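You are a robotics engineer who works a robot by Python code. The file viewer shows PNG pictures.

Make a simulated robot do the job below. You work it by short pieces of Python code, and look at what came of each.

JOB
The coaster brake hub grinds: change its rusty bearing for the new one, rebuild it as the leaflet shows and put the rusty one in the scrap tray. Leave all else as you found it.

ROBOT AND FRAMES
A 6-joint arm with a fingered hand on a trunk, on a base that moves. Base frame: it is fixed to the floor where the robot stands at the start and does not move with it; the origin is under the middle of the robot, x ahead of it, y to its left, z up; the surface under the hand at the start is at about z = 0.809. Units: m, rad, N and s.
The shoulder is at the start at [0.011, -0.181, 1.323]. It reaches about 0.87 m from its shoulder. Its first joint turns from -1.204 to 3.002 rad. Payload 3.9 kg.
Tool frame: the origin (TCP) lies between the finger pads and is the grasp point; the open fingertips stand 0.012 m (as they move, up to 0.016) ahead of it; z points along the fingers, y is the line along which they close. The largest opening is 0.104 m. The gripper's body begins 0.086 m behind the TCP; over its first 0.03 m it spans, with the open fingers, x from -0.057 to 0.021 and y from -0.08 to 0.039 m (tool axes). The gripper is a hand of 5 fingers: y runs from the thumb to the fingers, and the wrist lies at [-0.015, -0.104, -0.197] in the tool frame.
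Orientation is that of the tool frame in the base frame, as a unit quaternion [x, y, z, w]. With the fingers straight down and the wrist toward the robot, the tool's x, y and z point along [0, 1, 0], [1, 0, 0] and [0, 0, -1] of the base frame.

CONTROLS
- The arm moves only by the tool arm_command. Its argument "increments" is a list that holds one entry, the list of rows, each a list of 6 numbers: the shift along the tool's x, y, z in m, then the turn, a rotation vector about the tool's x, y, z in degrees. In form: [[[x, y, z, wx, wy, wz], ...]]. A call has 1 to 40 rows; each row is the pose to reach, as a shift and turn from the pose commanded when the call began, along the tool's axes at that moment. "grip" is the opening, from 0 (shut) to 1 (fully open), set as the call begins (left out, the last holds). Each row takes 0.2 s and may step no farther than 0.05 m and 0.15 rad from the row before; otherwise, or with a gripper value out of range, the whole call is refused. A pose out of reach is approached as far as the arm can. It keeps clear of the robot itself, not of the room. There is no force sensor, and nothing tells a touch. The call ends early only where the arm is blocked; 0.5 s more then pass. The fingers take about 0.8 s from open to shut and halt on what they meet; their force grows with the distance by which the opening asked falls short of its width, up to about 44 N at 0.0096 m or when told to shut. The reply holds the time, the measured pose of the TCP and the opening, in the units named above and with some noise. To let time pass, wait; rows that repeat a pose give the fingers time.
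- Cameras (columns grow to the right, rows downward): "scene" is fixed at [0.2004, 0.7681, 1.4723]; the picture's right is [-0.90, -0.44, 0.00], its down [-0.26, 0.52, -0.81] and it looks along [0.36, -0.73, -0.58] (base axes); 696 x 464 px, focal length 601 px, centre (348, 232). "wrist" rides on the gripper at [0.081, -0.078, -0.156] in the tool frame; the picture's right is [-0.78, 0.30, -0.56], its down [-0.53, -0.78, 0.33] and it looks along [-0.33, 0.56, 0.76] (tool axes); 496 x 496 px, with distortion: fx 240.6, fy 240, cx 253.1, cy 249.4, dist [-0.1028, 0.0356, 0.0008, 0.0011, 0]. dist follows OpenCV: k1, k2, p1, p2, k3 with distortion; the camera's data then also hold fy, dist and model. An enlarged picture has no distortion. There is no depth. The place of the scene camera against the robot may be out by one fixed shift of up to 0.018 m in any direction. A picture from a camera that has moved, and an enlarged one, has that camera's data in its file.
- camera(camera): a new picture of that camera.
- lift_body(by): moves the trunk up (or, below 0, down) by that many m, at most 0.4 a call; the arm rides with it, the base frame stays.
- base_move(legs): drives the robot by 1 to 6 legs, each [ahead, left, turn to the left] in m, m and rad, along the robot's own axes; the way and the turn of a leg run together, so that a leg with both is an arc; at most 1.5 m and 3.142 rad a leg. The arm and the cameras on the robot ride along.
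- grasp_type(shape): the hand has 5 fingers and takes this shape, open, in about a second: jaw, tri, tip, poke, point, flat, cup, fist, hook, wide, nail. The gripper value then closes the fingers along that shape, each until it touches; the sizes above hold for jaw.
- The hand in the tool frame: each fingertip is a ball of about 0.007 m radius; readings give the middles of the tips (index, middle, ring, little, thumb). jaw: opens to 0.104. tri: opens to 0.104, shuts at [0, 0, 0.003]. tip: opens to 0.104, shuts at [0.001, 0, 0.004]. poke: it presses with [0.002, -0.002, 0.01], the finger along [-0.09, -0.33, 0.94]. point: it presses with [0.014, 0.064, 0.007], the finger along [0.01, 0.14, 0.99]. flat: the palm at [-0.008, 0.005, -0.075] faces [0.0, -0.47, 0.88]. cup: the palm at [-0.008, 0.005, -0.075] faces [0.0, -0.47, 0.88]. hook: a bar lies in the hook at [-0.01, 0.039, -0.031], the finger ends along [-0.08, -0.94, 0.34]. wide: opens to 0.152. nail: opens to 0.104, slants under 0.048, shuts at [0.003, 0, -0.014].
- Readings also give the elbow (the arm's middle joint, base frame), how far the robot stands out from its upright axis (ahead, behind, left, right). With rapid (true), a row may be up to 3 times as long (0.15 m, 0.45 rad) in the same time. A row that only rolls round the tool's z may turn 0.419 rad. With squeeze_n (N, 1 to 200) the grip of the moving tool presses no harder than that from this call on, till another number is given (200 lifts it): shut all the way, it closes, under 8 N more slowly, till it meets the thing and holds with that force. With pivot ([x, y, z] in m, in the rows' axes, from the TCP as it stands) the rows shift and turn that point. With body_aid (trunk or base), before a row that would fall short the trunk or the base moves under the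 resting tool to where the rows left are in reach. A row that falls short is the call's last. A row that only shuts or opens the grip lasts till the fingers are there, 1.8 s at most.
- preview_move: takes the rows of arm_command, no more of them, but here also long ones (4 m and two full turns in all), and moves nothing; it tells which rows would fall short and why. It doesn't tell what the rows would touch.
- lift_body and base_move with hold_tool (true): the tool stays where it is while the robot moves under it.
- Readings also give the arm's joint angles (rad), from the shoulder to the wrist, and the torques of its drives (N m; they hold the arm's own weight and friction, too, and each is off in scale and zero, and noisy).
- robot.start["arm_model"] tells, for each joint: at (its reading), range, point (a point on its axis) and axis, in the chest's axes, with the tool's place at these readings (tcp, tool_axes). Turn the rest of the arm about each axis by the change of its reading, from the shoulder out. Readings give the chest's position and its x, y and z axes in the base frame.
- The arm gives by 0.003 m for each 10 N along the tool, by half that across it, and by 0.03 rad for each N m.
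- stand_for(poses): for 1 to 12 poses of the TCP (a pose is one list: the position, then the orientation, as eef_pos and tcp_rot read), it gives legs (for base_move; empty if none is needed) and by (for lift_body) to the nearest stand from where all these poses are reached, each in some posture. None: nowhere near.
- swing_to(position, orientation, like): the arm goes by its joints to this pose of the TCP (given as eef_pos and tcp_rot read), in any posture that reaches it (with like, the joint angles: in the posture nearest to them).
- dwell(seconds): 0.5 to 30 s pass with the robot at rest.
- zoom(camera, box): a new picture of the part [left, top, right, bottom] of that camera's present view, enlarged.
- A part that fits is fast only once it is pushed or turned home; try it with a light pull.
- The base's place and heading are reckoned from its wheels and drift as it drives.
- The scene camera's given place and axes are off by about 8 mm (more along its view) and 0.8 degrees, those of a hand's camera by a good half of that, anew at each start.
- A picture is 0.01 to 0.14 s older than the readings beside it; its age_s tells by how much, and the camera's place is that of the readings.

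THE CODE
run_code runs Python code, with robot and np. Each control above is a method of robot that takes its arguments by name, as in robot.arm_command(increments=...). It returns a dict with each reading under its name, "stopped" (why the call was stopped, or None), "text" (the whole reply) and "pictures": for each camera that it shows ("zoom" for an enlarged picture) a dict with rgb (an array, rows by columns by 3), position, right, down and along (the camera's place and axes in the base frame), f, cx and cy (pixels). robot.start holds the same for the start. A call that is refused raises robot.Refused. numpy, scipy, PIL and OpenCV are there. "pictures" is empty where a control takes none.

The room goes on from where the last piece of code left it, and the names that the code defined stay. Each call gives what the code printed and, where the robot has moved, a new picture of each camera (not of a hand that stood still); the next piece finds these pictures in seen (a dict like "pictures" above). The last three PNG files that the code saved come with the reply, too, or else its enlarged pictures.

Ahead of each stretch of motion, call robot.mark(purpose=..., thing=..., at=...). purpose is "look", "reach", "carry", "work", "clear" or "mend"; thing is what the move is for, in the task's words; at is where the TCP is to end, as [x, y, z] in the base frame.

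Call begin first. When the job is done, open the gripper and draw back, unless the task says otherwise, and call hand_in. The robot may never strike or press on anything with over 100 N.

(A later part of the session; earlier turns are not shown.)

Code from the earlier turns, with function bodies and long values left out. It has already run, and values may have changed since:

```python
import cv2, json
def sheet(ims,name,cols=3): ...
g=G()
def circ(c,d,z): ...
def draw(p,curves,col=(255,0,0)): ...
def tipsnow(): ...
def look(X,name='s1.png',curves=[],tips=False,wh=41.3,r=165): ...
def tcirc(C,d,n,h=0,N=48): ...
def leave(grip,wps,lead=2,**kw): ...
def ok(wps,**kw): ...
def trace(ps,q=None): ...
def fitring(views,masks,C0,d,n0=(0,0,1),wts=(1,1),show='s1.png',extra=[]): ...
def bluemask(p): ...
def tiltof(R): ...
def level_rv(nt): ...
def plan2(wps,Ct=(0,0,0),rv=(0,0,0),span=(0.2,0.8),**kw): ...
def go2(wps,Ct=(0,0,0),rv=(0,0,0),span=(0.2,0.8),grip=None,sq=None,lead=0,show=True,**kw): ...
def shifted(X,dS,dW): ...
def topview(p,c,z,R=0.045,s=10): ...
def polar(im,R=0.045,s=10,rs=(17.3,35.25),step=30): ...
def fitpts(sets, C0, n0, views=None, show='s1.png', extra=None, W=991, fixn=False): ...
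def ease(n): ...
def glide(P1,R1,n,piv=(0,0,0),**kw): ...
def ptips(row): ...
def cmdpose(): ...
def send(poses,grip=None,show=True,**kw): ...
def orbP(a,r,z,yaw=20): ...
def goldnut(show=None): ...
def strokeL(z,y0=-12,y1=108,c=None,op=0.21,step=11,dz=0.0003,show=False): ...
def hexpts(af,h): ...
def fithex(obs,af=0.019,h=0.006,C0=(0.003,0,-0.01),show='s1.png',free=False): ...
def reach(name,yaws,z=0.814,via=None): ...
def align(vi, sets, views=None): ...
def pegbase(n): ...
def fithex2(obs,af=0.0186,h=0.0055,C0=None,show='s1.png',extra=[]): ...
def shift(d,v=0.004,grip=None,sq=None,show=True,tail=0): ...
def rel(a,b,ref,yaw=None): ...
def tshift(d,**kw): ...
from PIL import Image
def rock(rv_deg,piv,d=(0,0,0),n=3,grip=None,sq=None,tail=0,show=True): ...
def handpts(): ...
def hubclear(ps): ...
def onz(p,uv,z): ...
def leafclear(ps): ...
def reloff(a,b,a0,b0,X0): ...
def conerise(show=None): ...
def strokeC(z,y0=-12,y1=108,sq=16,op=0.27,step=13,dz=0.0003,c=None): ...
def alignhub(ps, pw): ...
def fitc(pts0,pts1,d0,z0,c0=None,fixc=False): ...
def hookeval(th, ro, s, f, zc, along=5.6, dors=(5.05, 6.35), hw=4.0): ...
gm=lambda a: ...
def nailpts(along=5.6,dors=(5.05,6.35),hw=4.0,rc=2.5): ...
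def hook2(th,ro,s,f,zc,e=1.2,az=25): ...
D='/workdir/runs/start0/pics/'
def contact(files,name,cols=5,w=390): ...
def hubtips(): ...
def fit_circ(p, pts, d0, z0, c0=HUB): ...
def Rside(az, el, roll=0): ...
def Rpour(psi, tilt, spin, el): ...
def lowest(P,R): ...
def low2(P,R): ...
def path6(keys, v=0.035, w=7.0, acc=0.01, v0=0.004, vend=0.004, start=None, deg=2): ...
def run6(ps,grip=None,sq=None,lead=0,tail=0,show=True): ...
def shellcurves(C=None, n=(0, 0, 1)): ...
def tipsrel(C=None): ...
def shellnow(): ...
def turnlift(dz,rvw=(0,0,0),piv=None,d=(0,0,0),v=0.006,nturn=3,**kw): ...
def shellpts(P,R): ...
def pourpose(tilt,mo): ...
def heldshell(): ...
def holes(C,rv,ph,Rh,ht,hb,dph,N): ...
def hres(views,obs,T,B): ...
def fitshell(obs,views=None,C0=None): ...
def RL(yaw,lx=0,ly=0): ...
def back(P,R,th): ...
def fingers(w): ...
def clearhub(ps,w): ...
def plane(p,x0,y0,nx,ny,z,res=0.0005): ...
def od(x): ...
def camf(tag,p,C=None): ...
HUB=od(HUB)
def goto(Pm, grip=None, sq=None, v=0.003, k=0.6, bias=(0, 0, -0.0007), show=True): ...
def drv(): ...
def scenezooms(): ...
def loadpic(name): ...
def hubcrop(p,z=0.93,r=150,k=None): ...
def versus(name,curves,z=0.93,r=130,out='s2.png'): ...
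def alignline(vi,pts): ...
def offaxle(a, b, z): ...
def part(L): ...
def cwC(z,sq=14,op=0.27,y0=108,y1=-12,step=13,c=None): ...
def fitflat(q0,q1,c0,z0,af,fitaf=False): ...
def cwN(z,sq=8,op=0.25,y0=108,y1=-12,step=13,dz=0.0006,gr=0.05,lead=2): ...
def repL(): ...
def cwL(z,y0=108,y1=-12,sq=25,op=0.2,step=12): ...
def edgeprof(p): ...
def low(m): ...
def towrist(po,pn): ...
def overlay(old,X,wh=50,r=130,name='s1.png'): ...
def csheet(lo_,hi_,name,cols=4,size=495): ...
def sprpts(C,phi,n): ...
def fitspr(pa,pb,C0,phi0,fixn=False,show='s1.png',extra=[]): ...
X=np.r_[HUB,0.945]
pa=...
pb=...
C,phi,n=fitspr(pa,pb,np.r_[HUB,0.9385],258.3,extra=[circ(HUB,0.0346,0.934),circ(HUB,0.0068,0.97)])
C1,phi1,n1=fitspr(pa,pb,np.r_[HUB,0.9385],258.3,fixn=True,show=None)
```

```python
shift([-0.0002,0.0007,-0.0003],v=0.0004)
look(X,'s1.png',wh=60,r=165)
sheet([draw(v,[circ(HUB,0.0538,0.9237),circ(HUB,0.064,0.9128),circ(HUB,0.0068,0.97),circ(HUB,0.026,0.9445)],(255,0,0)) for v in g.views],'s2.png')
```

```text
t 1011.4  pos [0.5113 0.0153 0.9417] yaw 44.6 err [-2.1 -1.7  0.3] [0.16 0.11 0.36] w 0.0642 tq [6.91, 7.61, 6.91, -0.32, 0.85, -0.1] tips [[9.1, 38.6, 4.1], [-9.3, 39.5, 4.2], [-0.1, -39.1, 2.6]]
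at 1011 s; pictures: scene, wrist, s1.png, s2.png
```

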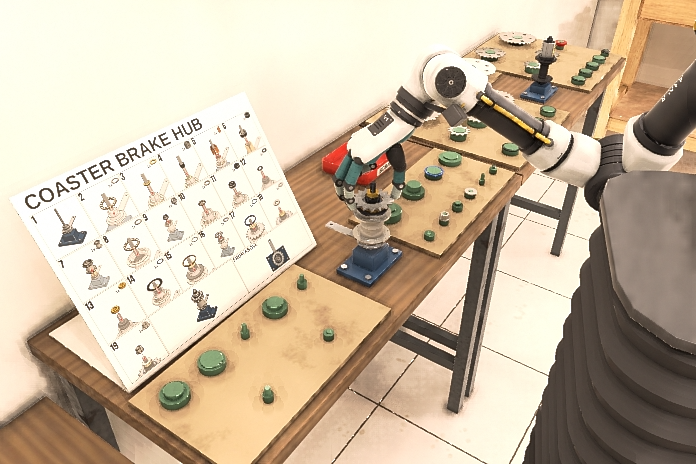

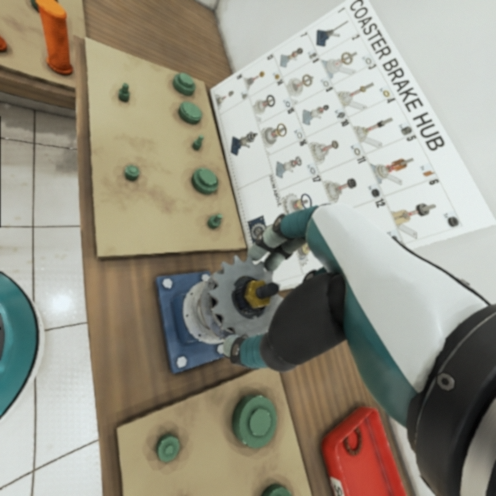

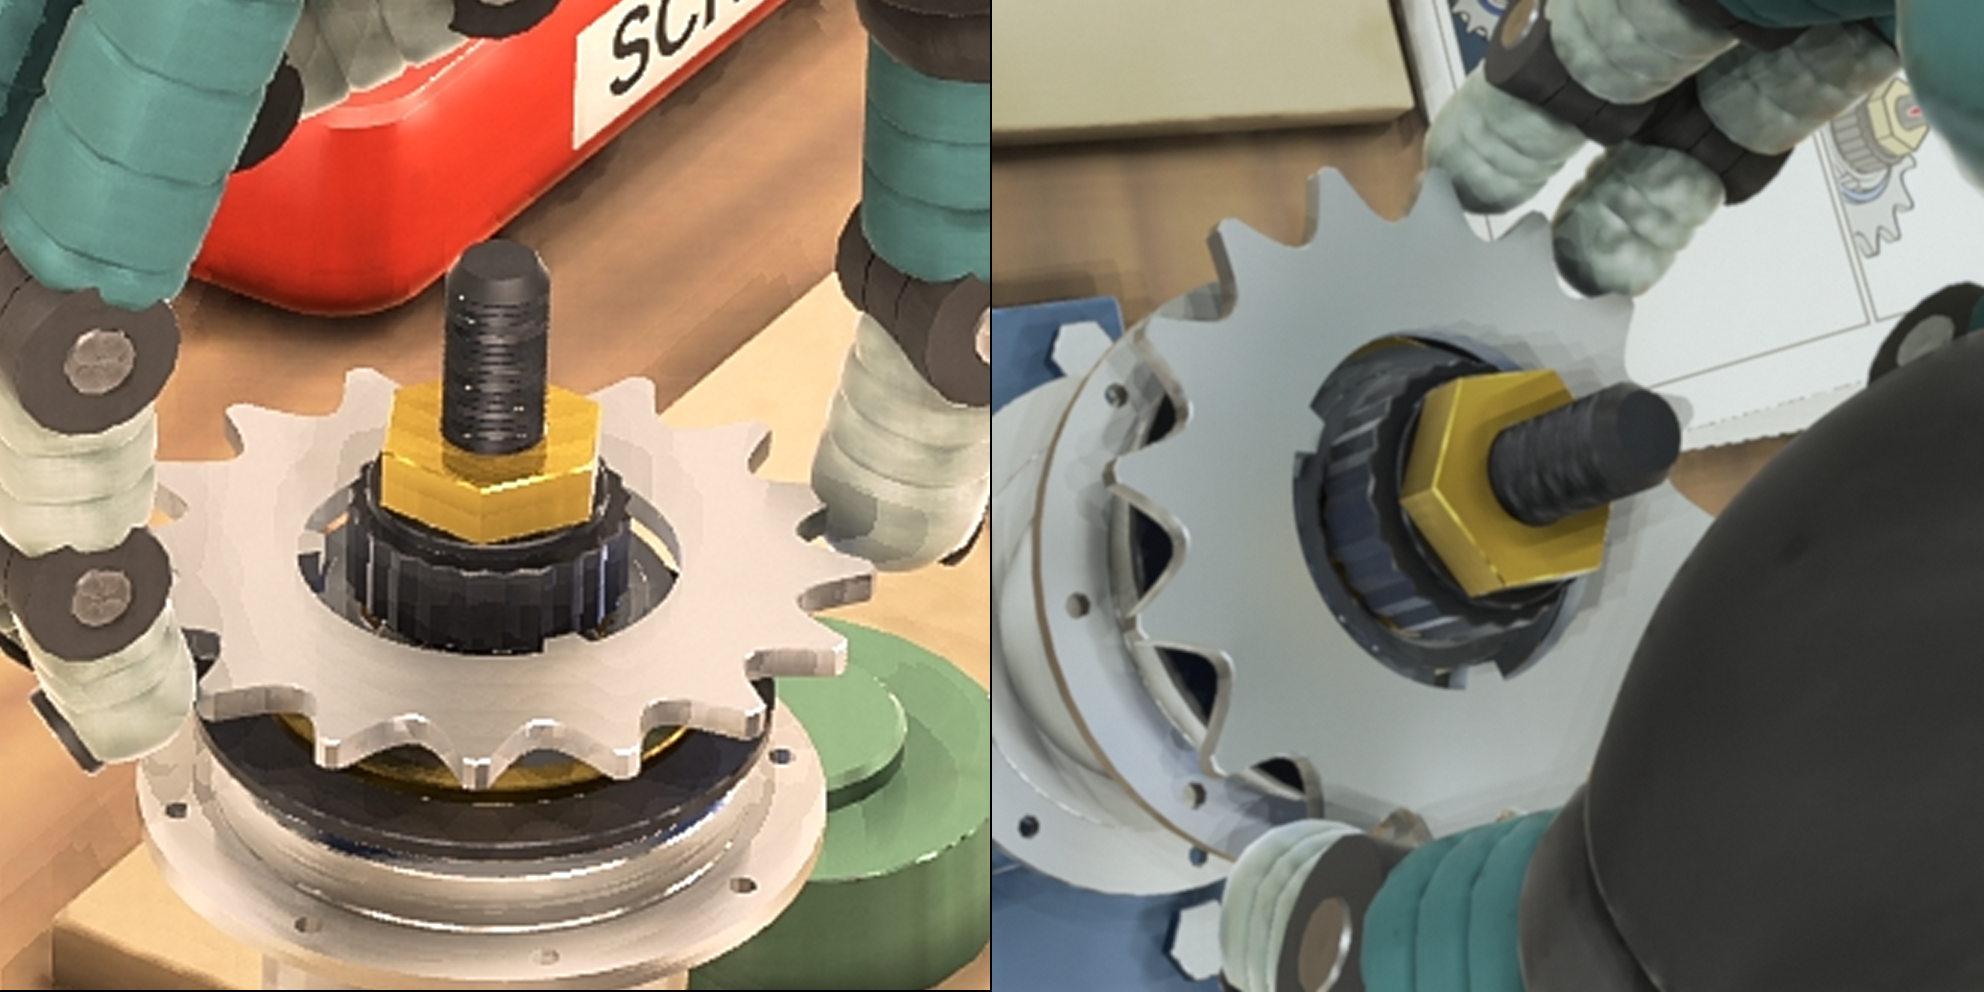

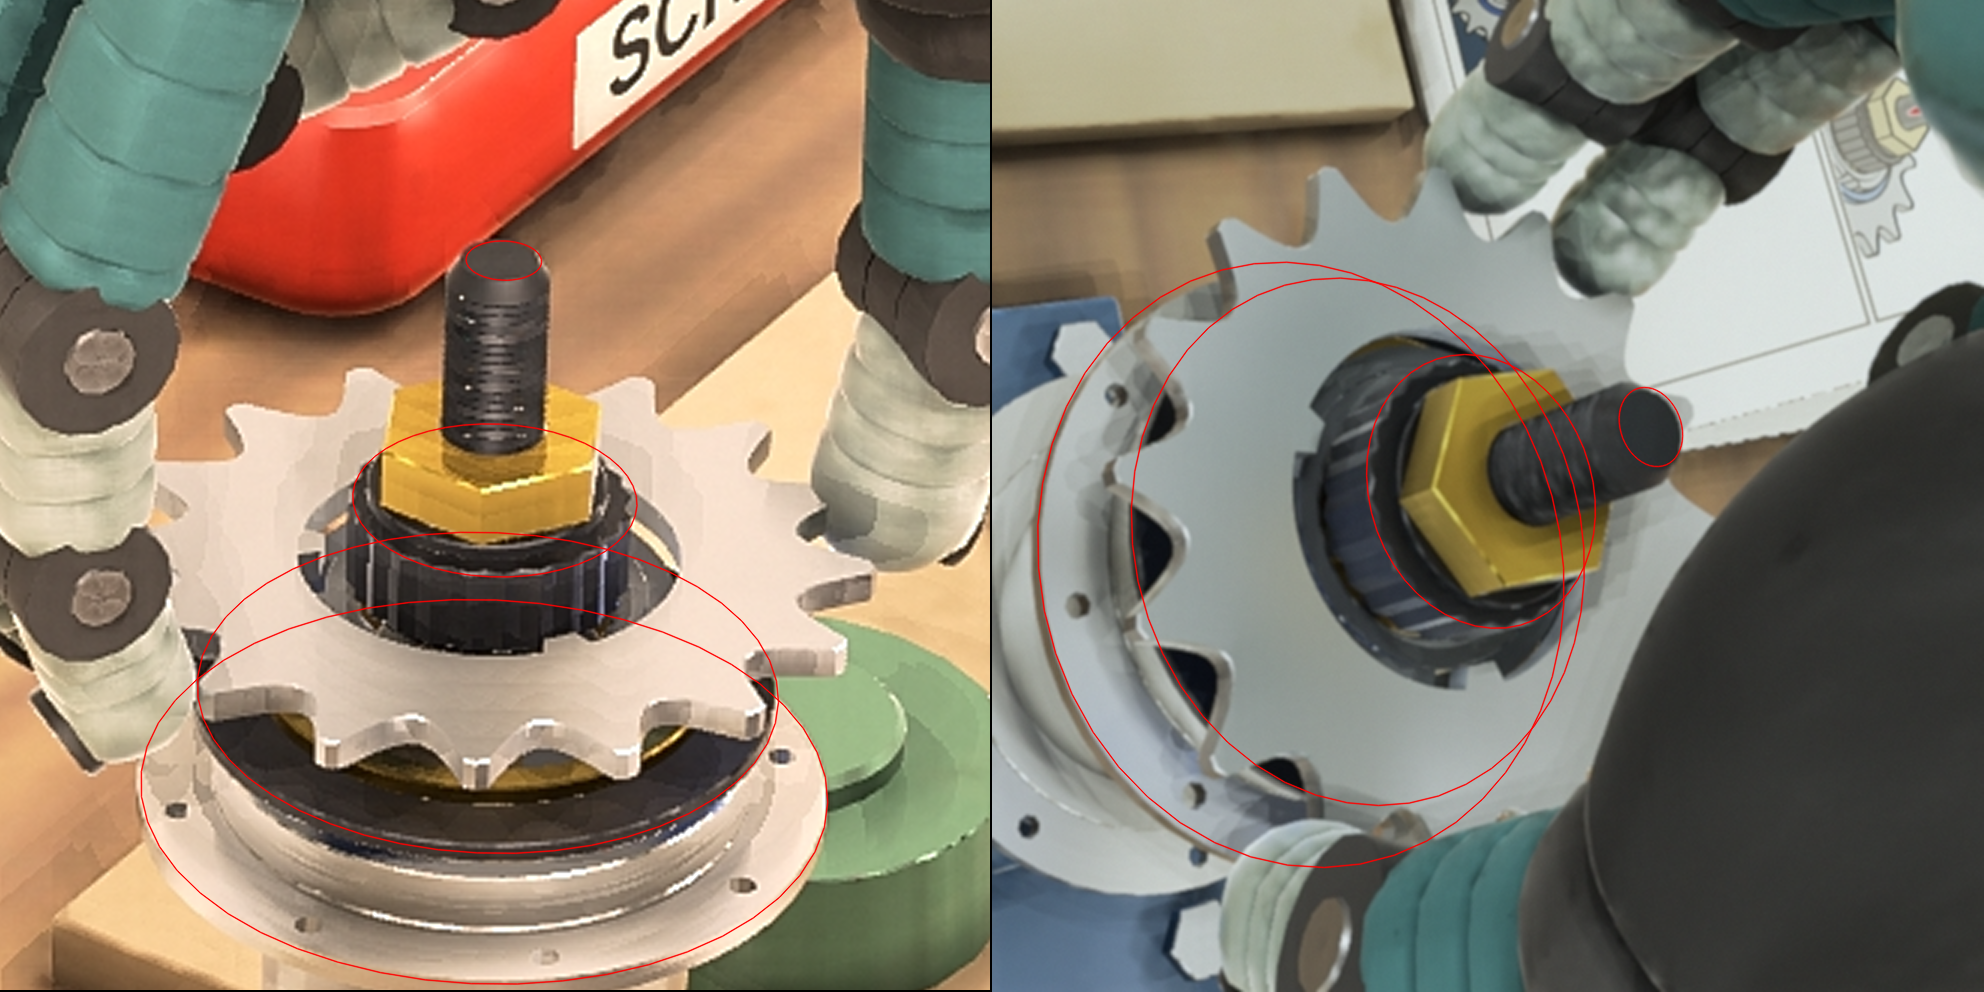

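```python
shift([0,0.0007,0],v=0.0004)
look(X,'s1.png',wh=60,r=165)
```

```text
t 1012.1  pos [0.5114 0.0172 0.9415] yaw 44.6 err [-2.  -0.4  0.1] [0.19 0.07 0.37] w 0.0642 tq [7.3, 6.05, 7.07, -0.39, 0.78, -0.06] tips [[9.1, 38.6, 4.1], [-9.3, 39.5, 4.2], [-0.1, -39.1, 2.6]]
at 1012 s; pictures: scene, wrist, s1.png
```

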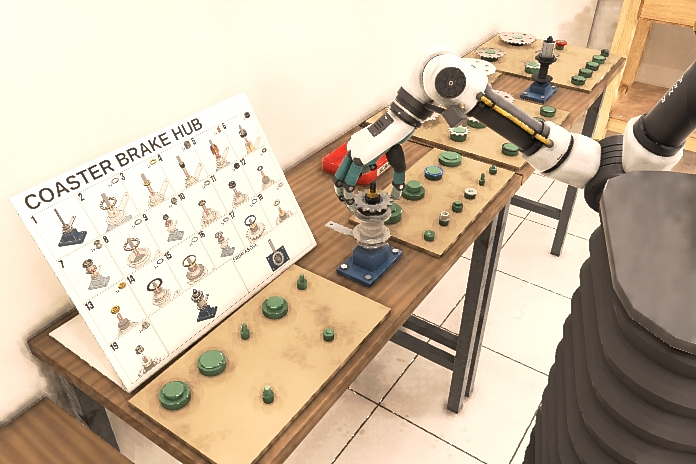

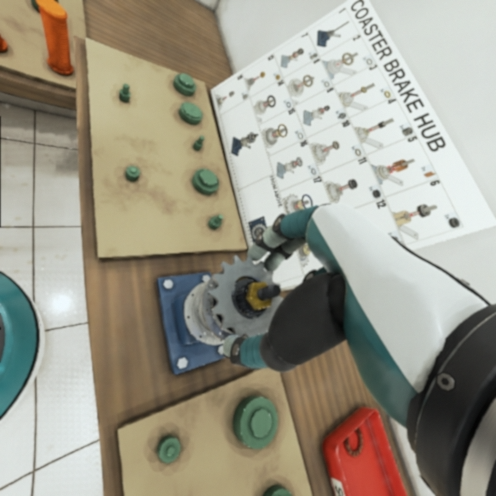

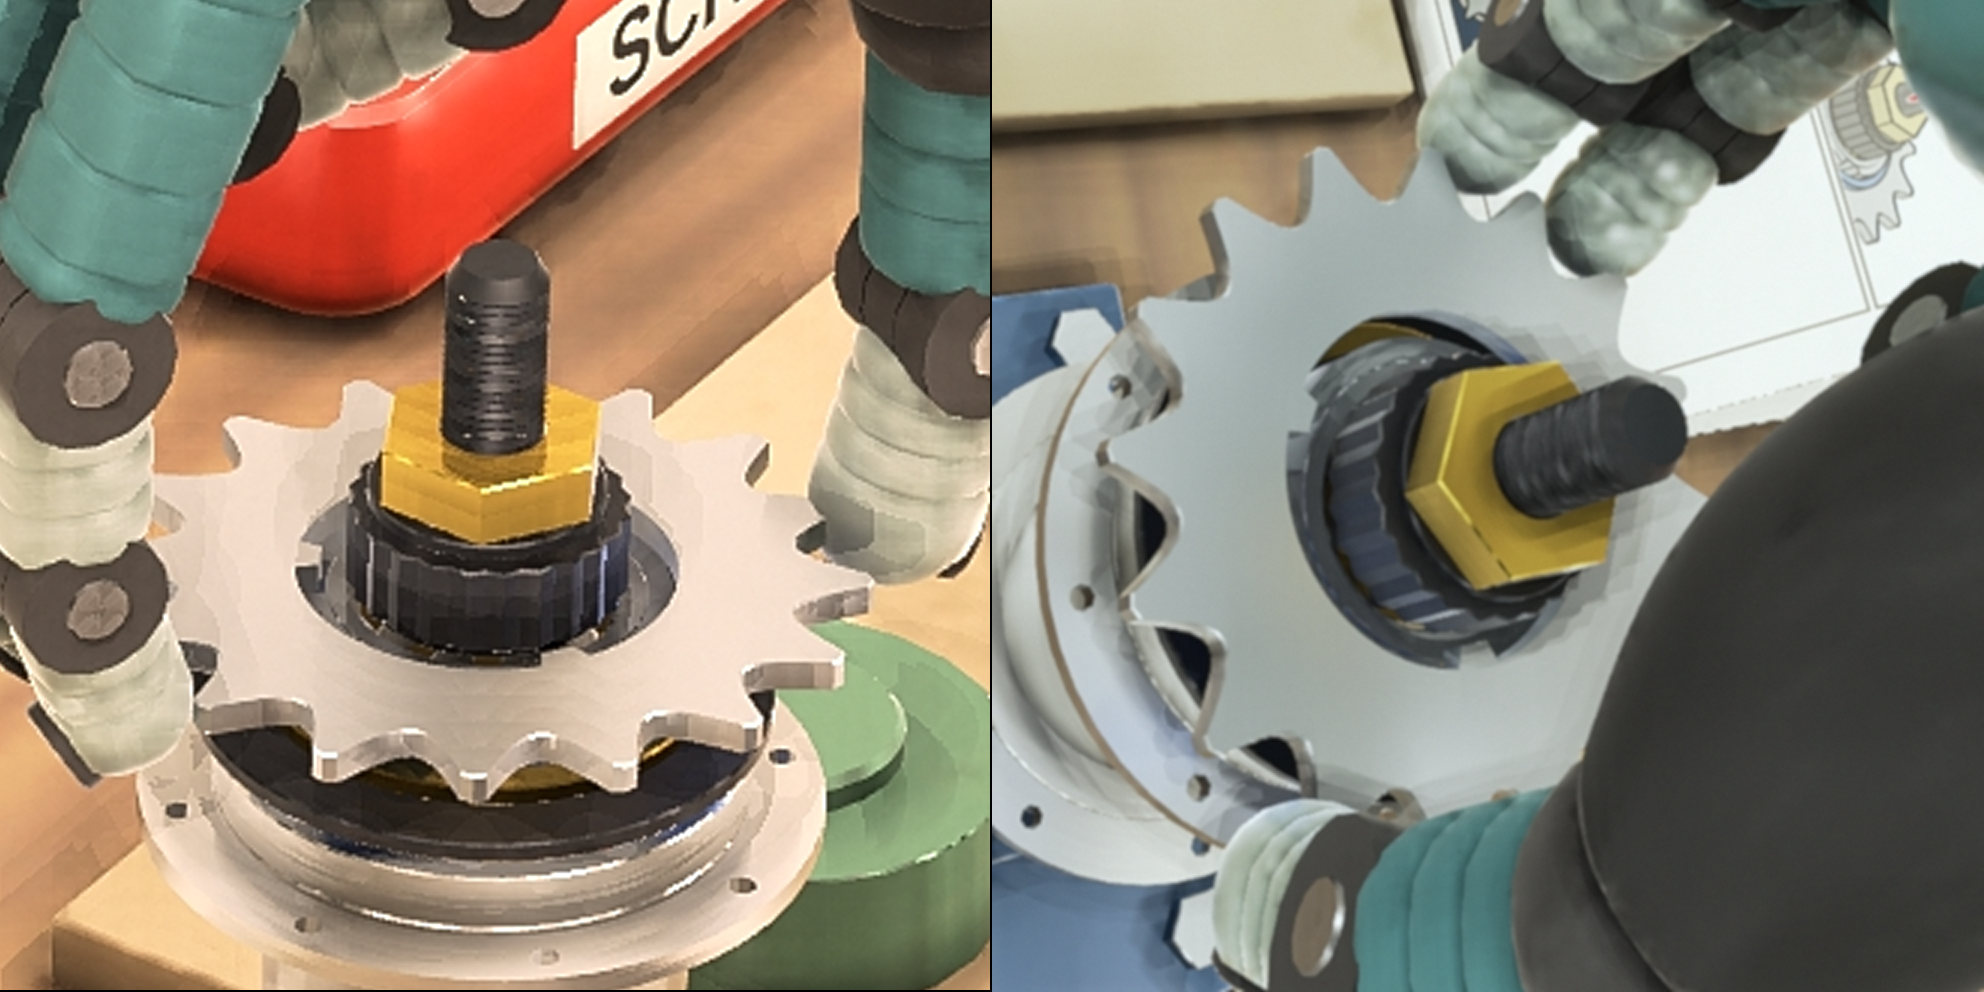

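```python
alignhub((499,261),(1656,415))
pa=[(355,381),(641,389),(762,436),(868,581),(838,660),(755,721),(622,762),(473,773),(325,753),(198,704),(226,419),(541,664),(593,655),(303,543),(296,566)]
pb=[(1320,148),(1219,199),(1140,302),(1111,448),(1131,600),(1209,747),(1433,148),(1536,194),(1620,277),(1304,384),(1288,432),(1458,668),(1498,659)]
C,phi,n=fitspr(pa,pb,np.r_[HUB,0.9385],258.3,extra=[circ(HUB,0.0346,0.934),circ(HUB,0.0068,0.97),circ(HUB,0.064,0.9128)])
print('off',((C[:2]-HUB)*1e3).round(2))
```

```text
shift [-4.8  0.5]
shift [  4.5 -12.7]
rms 2.3 C [0.5113 0.0156 0.9377] phi 258.7 n [ 0.021 -0.011  1.   ] tool [-1.1 -1.3  3.9]
off [-0.32  0.78]
at 1012 s; pictures: s1.png
```

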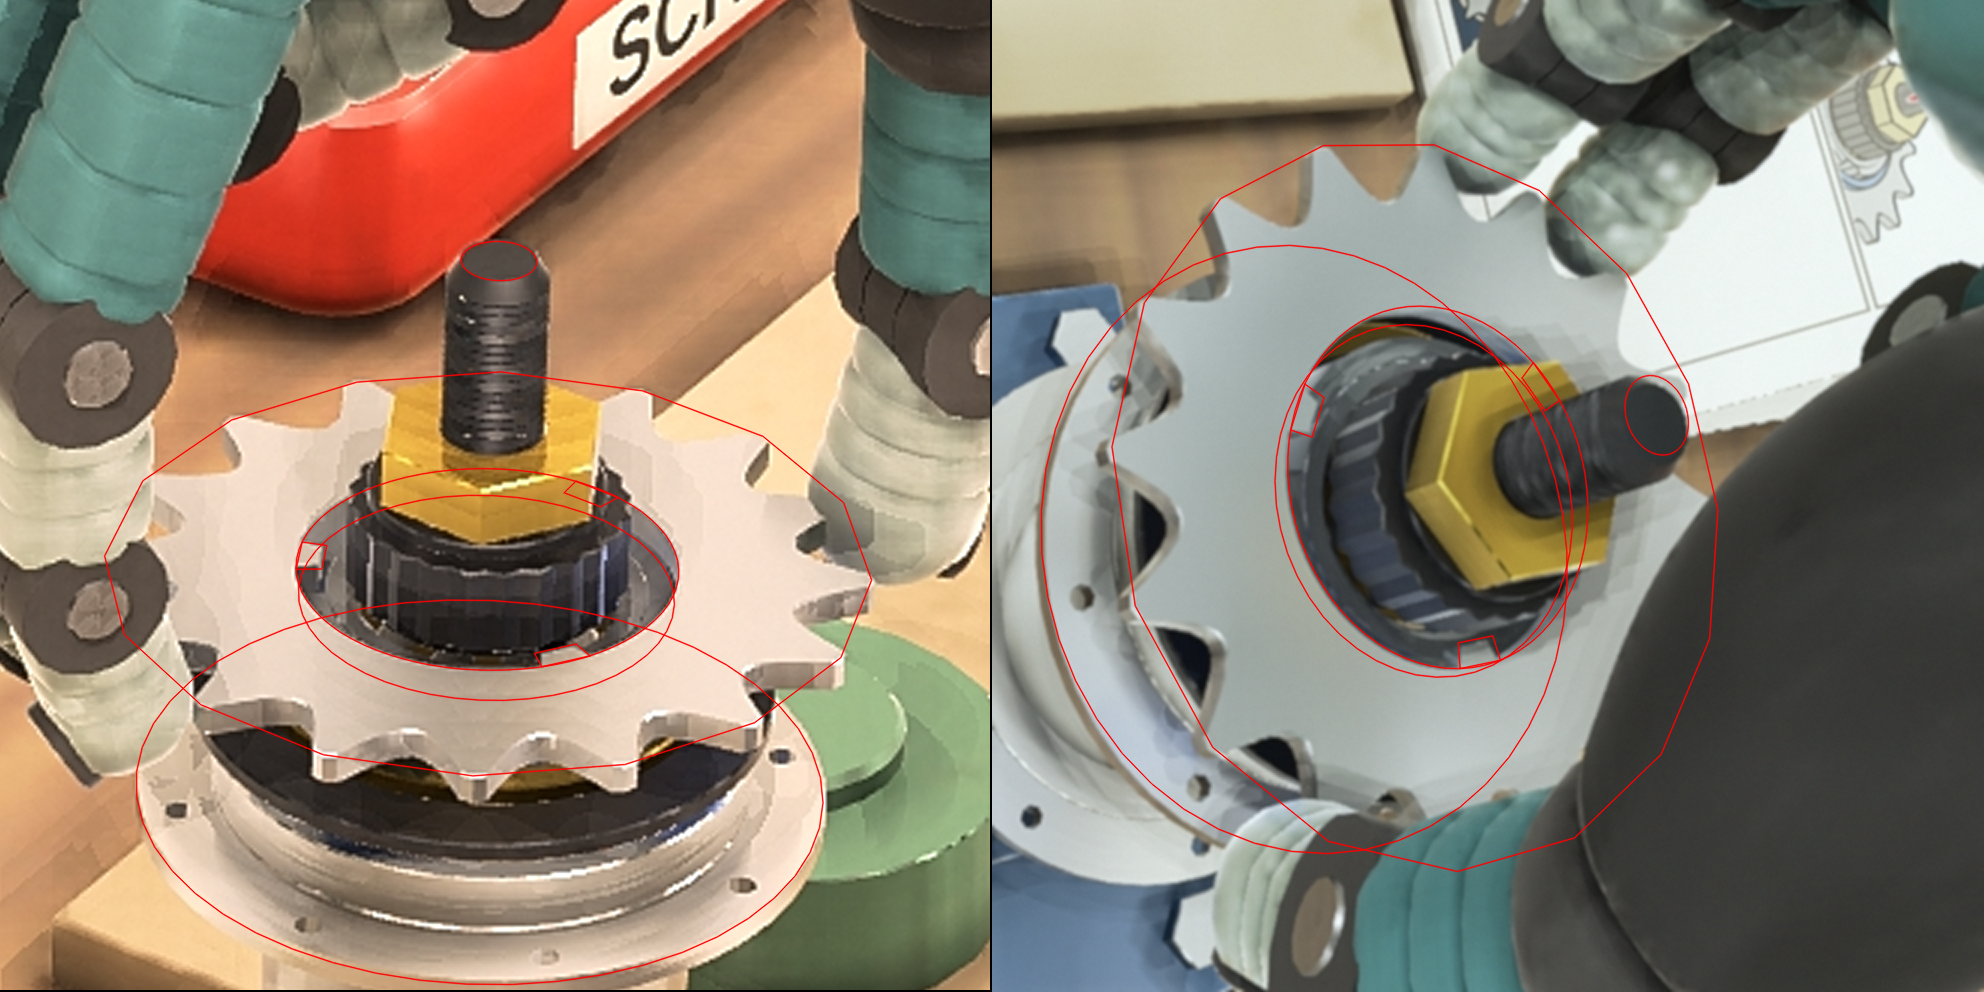

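```python
look(np.r_[HUB,0.936],'s1.png',wh=30,r=85)
im=np.array(Image.open('s1.png')).astype(float)
im2=(255*(im/255)**0.6).astype(np.uint8);Image.fromarray(im2).save('s2.png')
```

```text
at 1012 s; pictures: s1.png, s2.png
```

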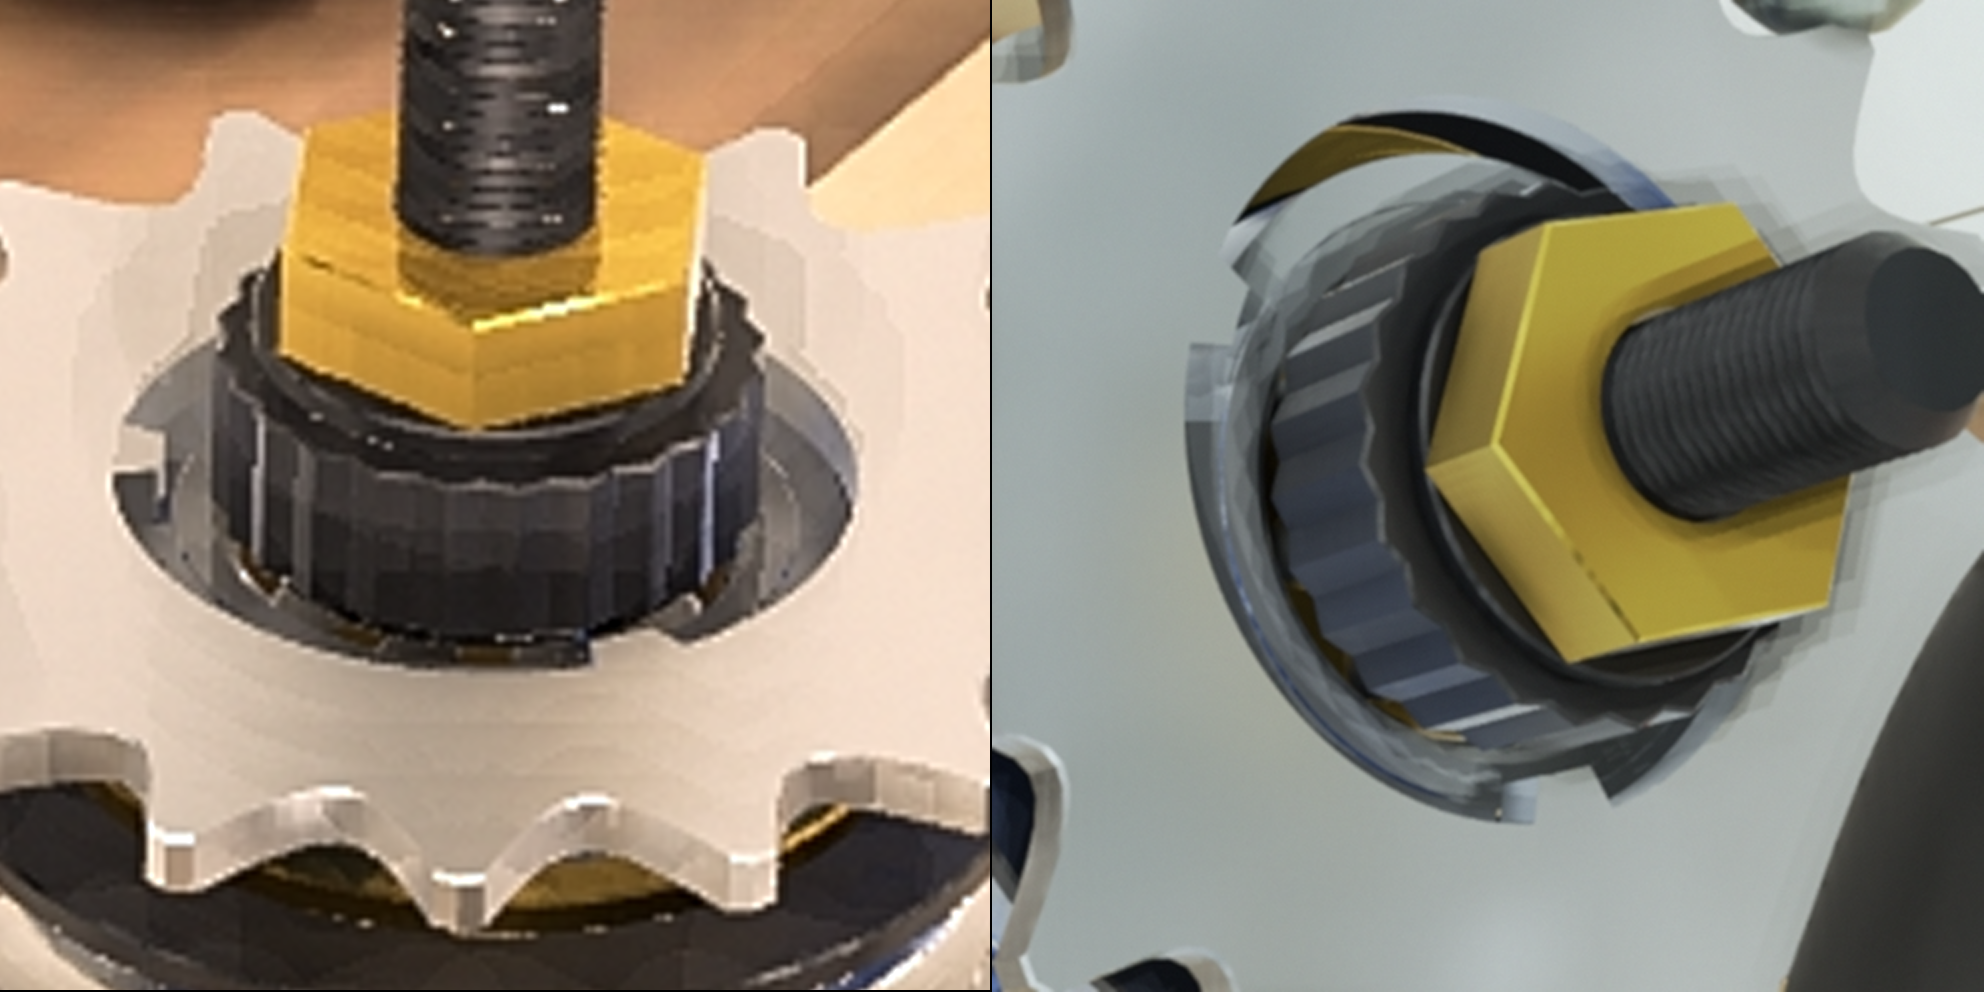

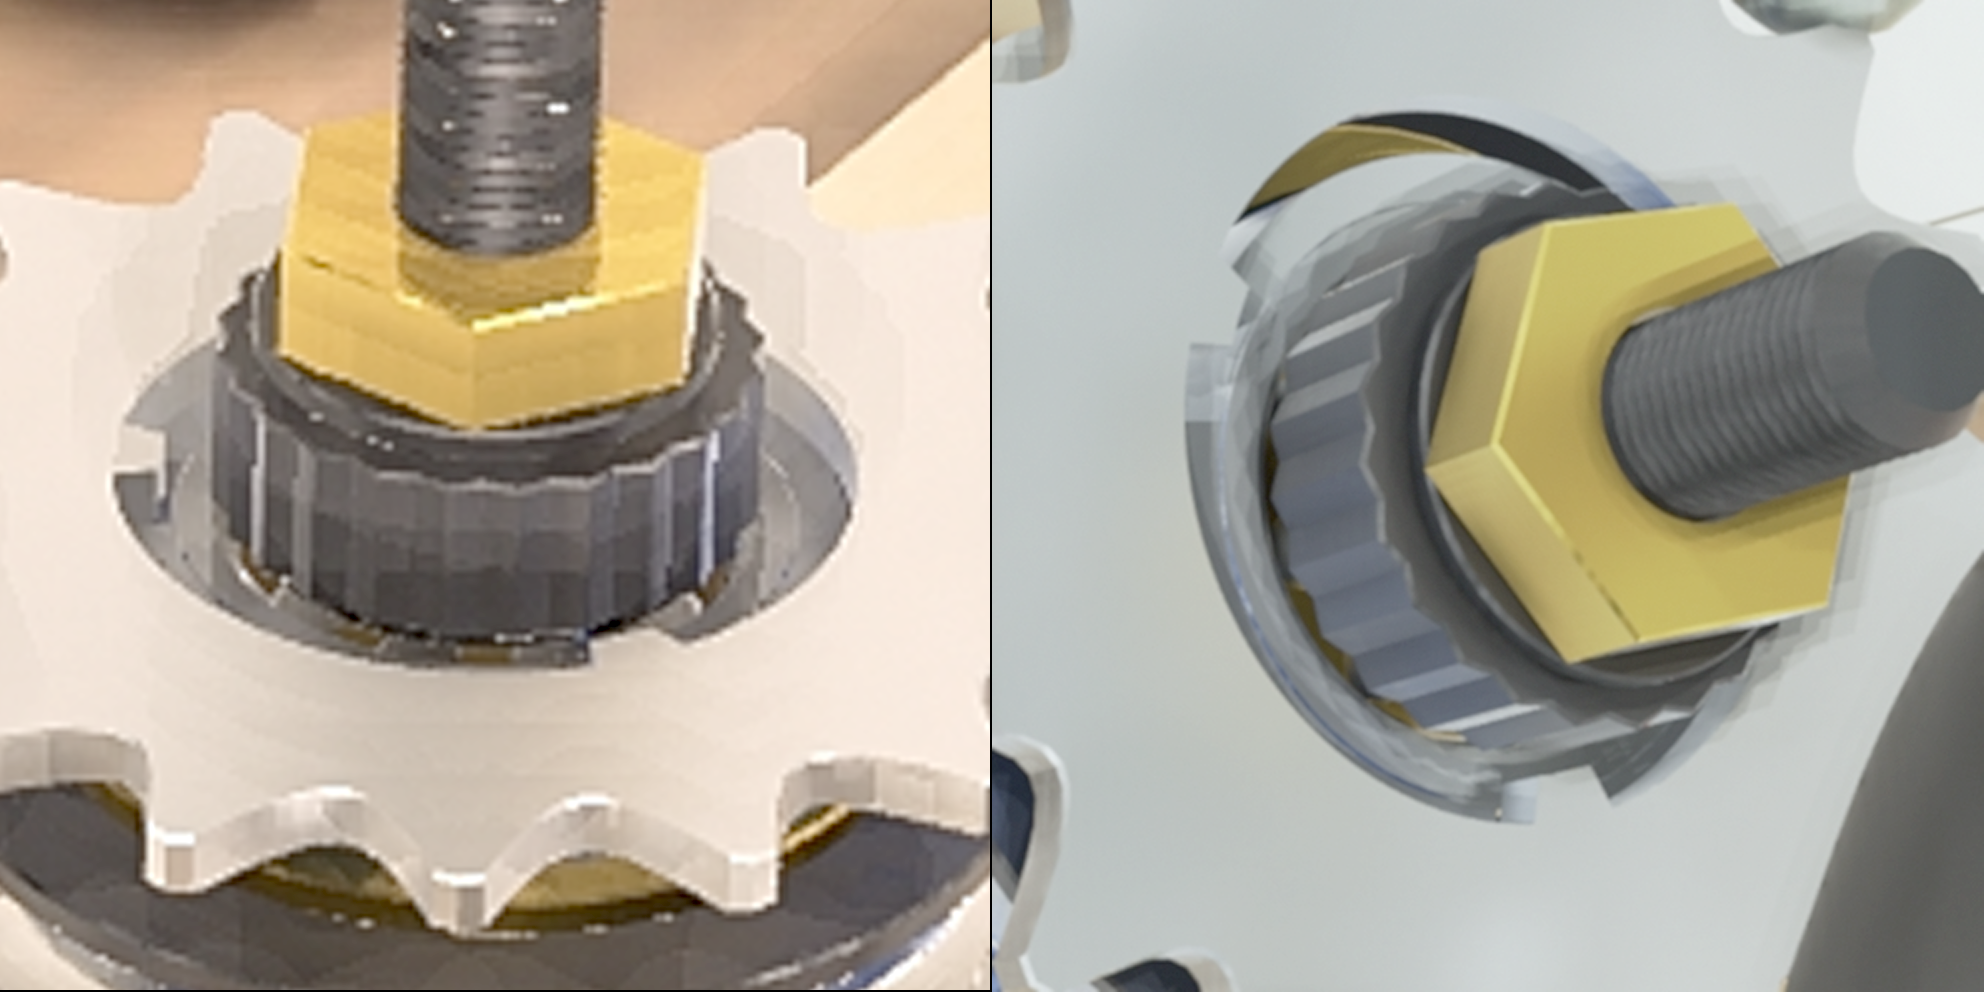

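```python
import glob,os
fs=sorted(glob.glob('/workdir/runs/start0/*zoom*.png'),key=os.path.getmtime);print([os.path.basename(f) for f in fs[-14:]])
vcur=[dict(v) for v in g.views]
```

```text
[]
at 1012 s; pictures: none, as the robot has not moved
```

```python
print(D)
fs=sorted(glob.glob(D+'*zoom*.png'),key=os.path.getmtime);print([os.path.basename(f) for f in fs[-14:]])
```

```text
/workdir/runs/start0/pics/
['2230_zoom.png', '1505_zoom.png', '1785_zoom.png', '1855_zoom.png', '463_zoom.png', '2790_zoom.png', '086_zoom.png', '2445_zoom.png', '723_zoom.png', '1777_zoom.png', '2873_zoom.png', '031_zoom.png', '2727_zoom.png', '123_zoom.png']
at 1012 s; pictures: none, as the robot has not moved
```

```python
fs=sorted([os.path.basename(f)[:-4] for f in glob.glob(D+'*_zoom.png')],key=lambda s:int(s.split('_')[0]))
for f in fs[-16:]:
    p=loadpic(f);print(f,p['position'].round(4),round(p['f']),p['rgb'].shape)
```

```text
2851_zoom [0.2004 0.7681 1.4723] 3605 (464, 696, 3)
2853_zoom [ 0.4268 -0.1294  0.989 ] 967 (496, 496, 3)
2858_zoom [0.2004 0.7681 1.4723] 3605 (464, 696, 3)
2860_zoom [ 0.4268 -0.1314  0.9975] 969 (496, 496, 3)
2862_zoom [0.2004 0.7681 1.4723] 3605 (464, 696, 3)
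2864_zoom [ 0.4268 -0.1314  0.9975] 969 (496, 496, 3)
2871_zoom [0.2004 0.7681 1.4723] 3605 (464, 696, 3)
2873_zoom [0.399  0.0171 1.1125] 968 (496, 496, 3)
2878_zoom [0.2004 0.7681 1.4723] 3605 (464, 696, 3)
2880_zoom [0.3992 0.0174 1.0979] 970 (496, 496, 3)
2885_zoom [0.2004 0.7681 1.4723] 3605 (464, 696, 3)
2887_zoom [0.399  0.0174 1.0981] 970 (496, 496, 3)
2892_zoom [0.2004 0.7681 1.4723] 3605 (464, 696, 3)
2894_zoom [0.399  0.0192 1.0979] 969 (496, 496, 3)
2896_zoom [0.2004 0.7681 1.4723] 3605 (464, 696, 3)
2898_zoom [0.399  0.0192 1.0979] 1952 (496, 496, 3)
at 1012 s; pictures: none, as the robot has not moved
```

```python
def gam(a,gm=0.55):return (255*(a/255.)**gm).astype(np.uint8)
a=loadpic('2887_zoom')['rgb'];b=loadpic('2894_zoom')['rgb']
A=cv2.resize(a[150:360,130:340],None,fx=4.7,fy=4.7,interpolation=cv2.INTER_CUBIC);B=cv2.resize(b[140:350,127:337],None,fx=4.7,fy=4.7,interpolation=cv2.INTER_CUBIC)
Image.fromarray(gam(np.hstack([A,B]))).save('s1.png')
```

```text
at 1012 s; pictures: s1.png
```

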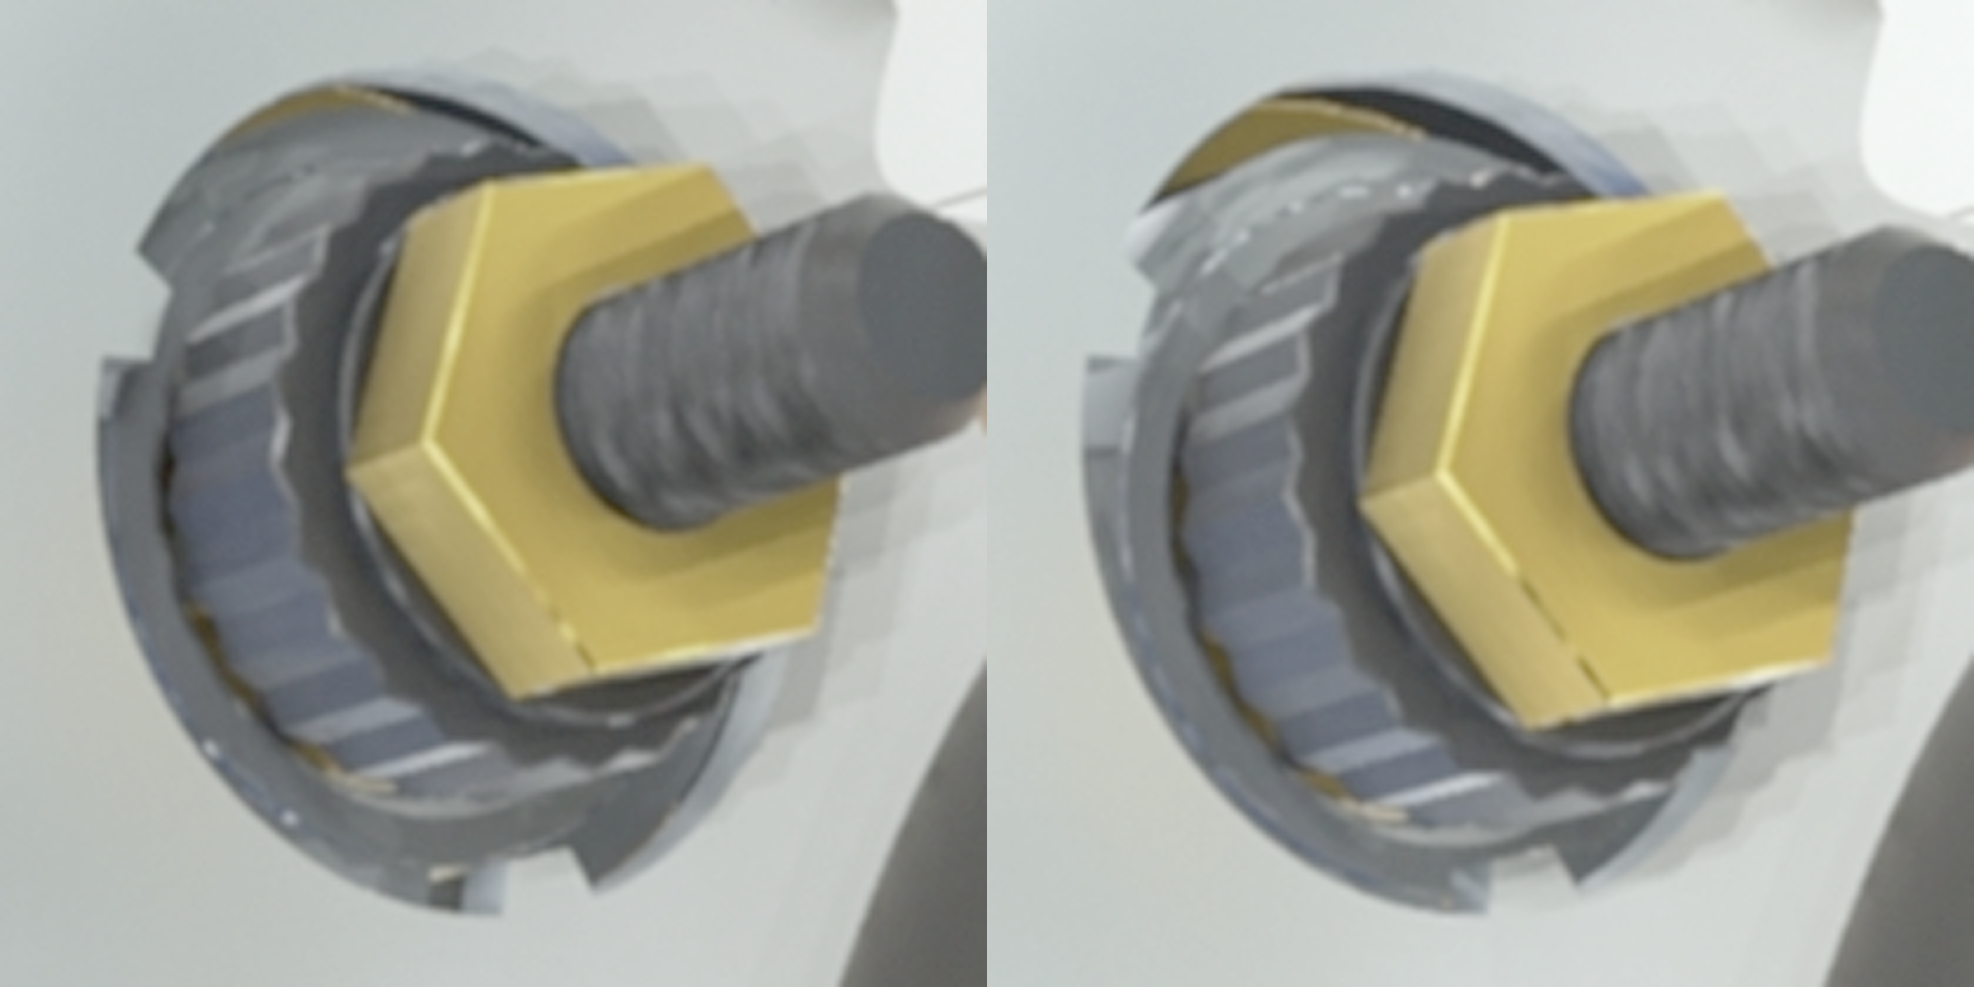

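```python
v=vcur[1]
im=gam(v['rgb'],0.6)
Image.fromarray(cv2.resize(im[60:400,180:760],None,fx=3,fy=3,interpolation=cv2.INTER_CUBIC)).save('s1.png')
Image.fromarray(cv2.resize(im[560:900,260:840],None,fx=3,fy=3,interpolation=cv2.INTER_CUBIC)).save('s2.png')
```

```text
at 1012 s; pictures: s1.png, s2.png
```

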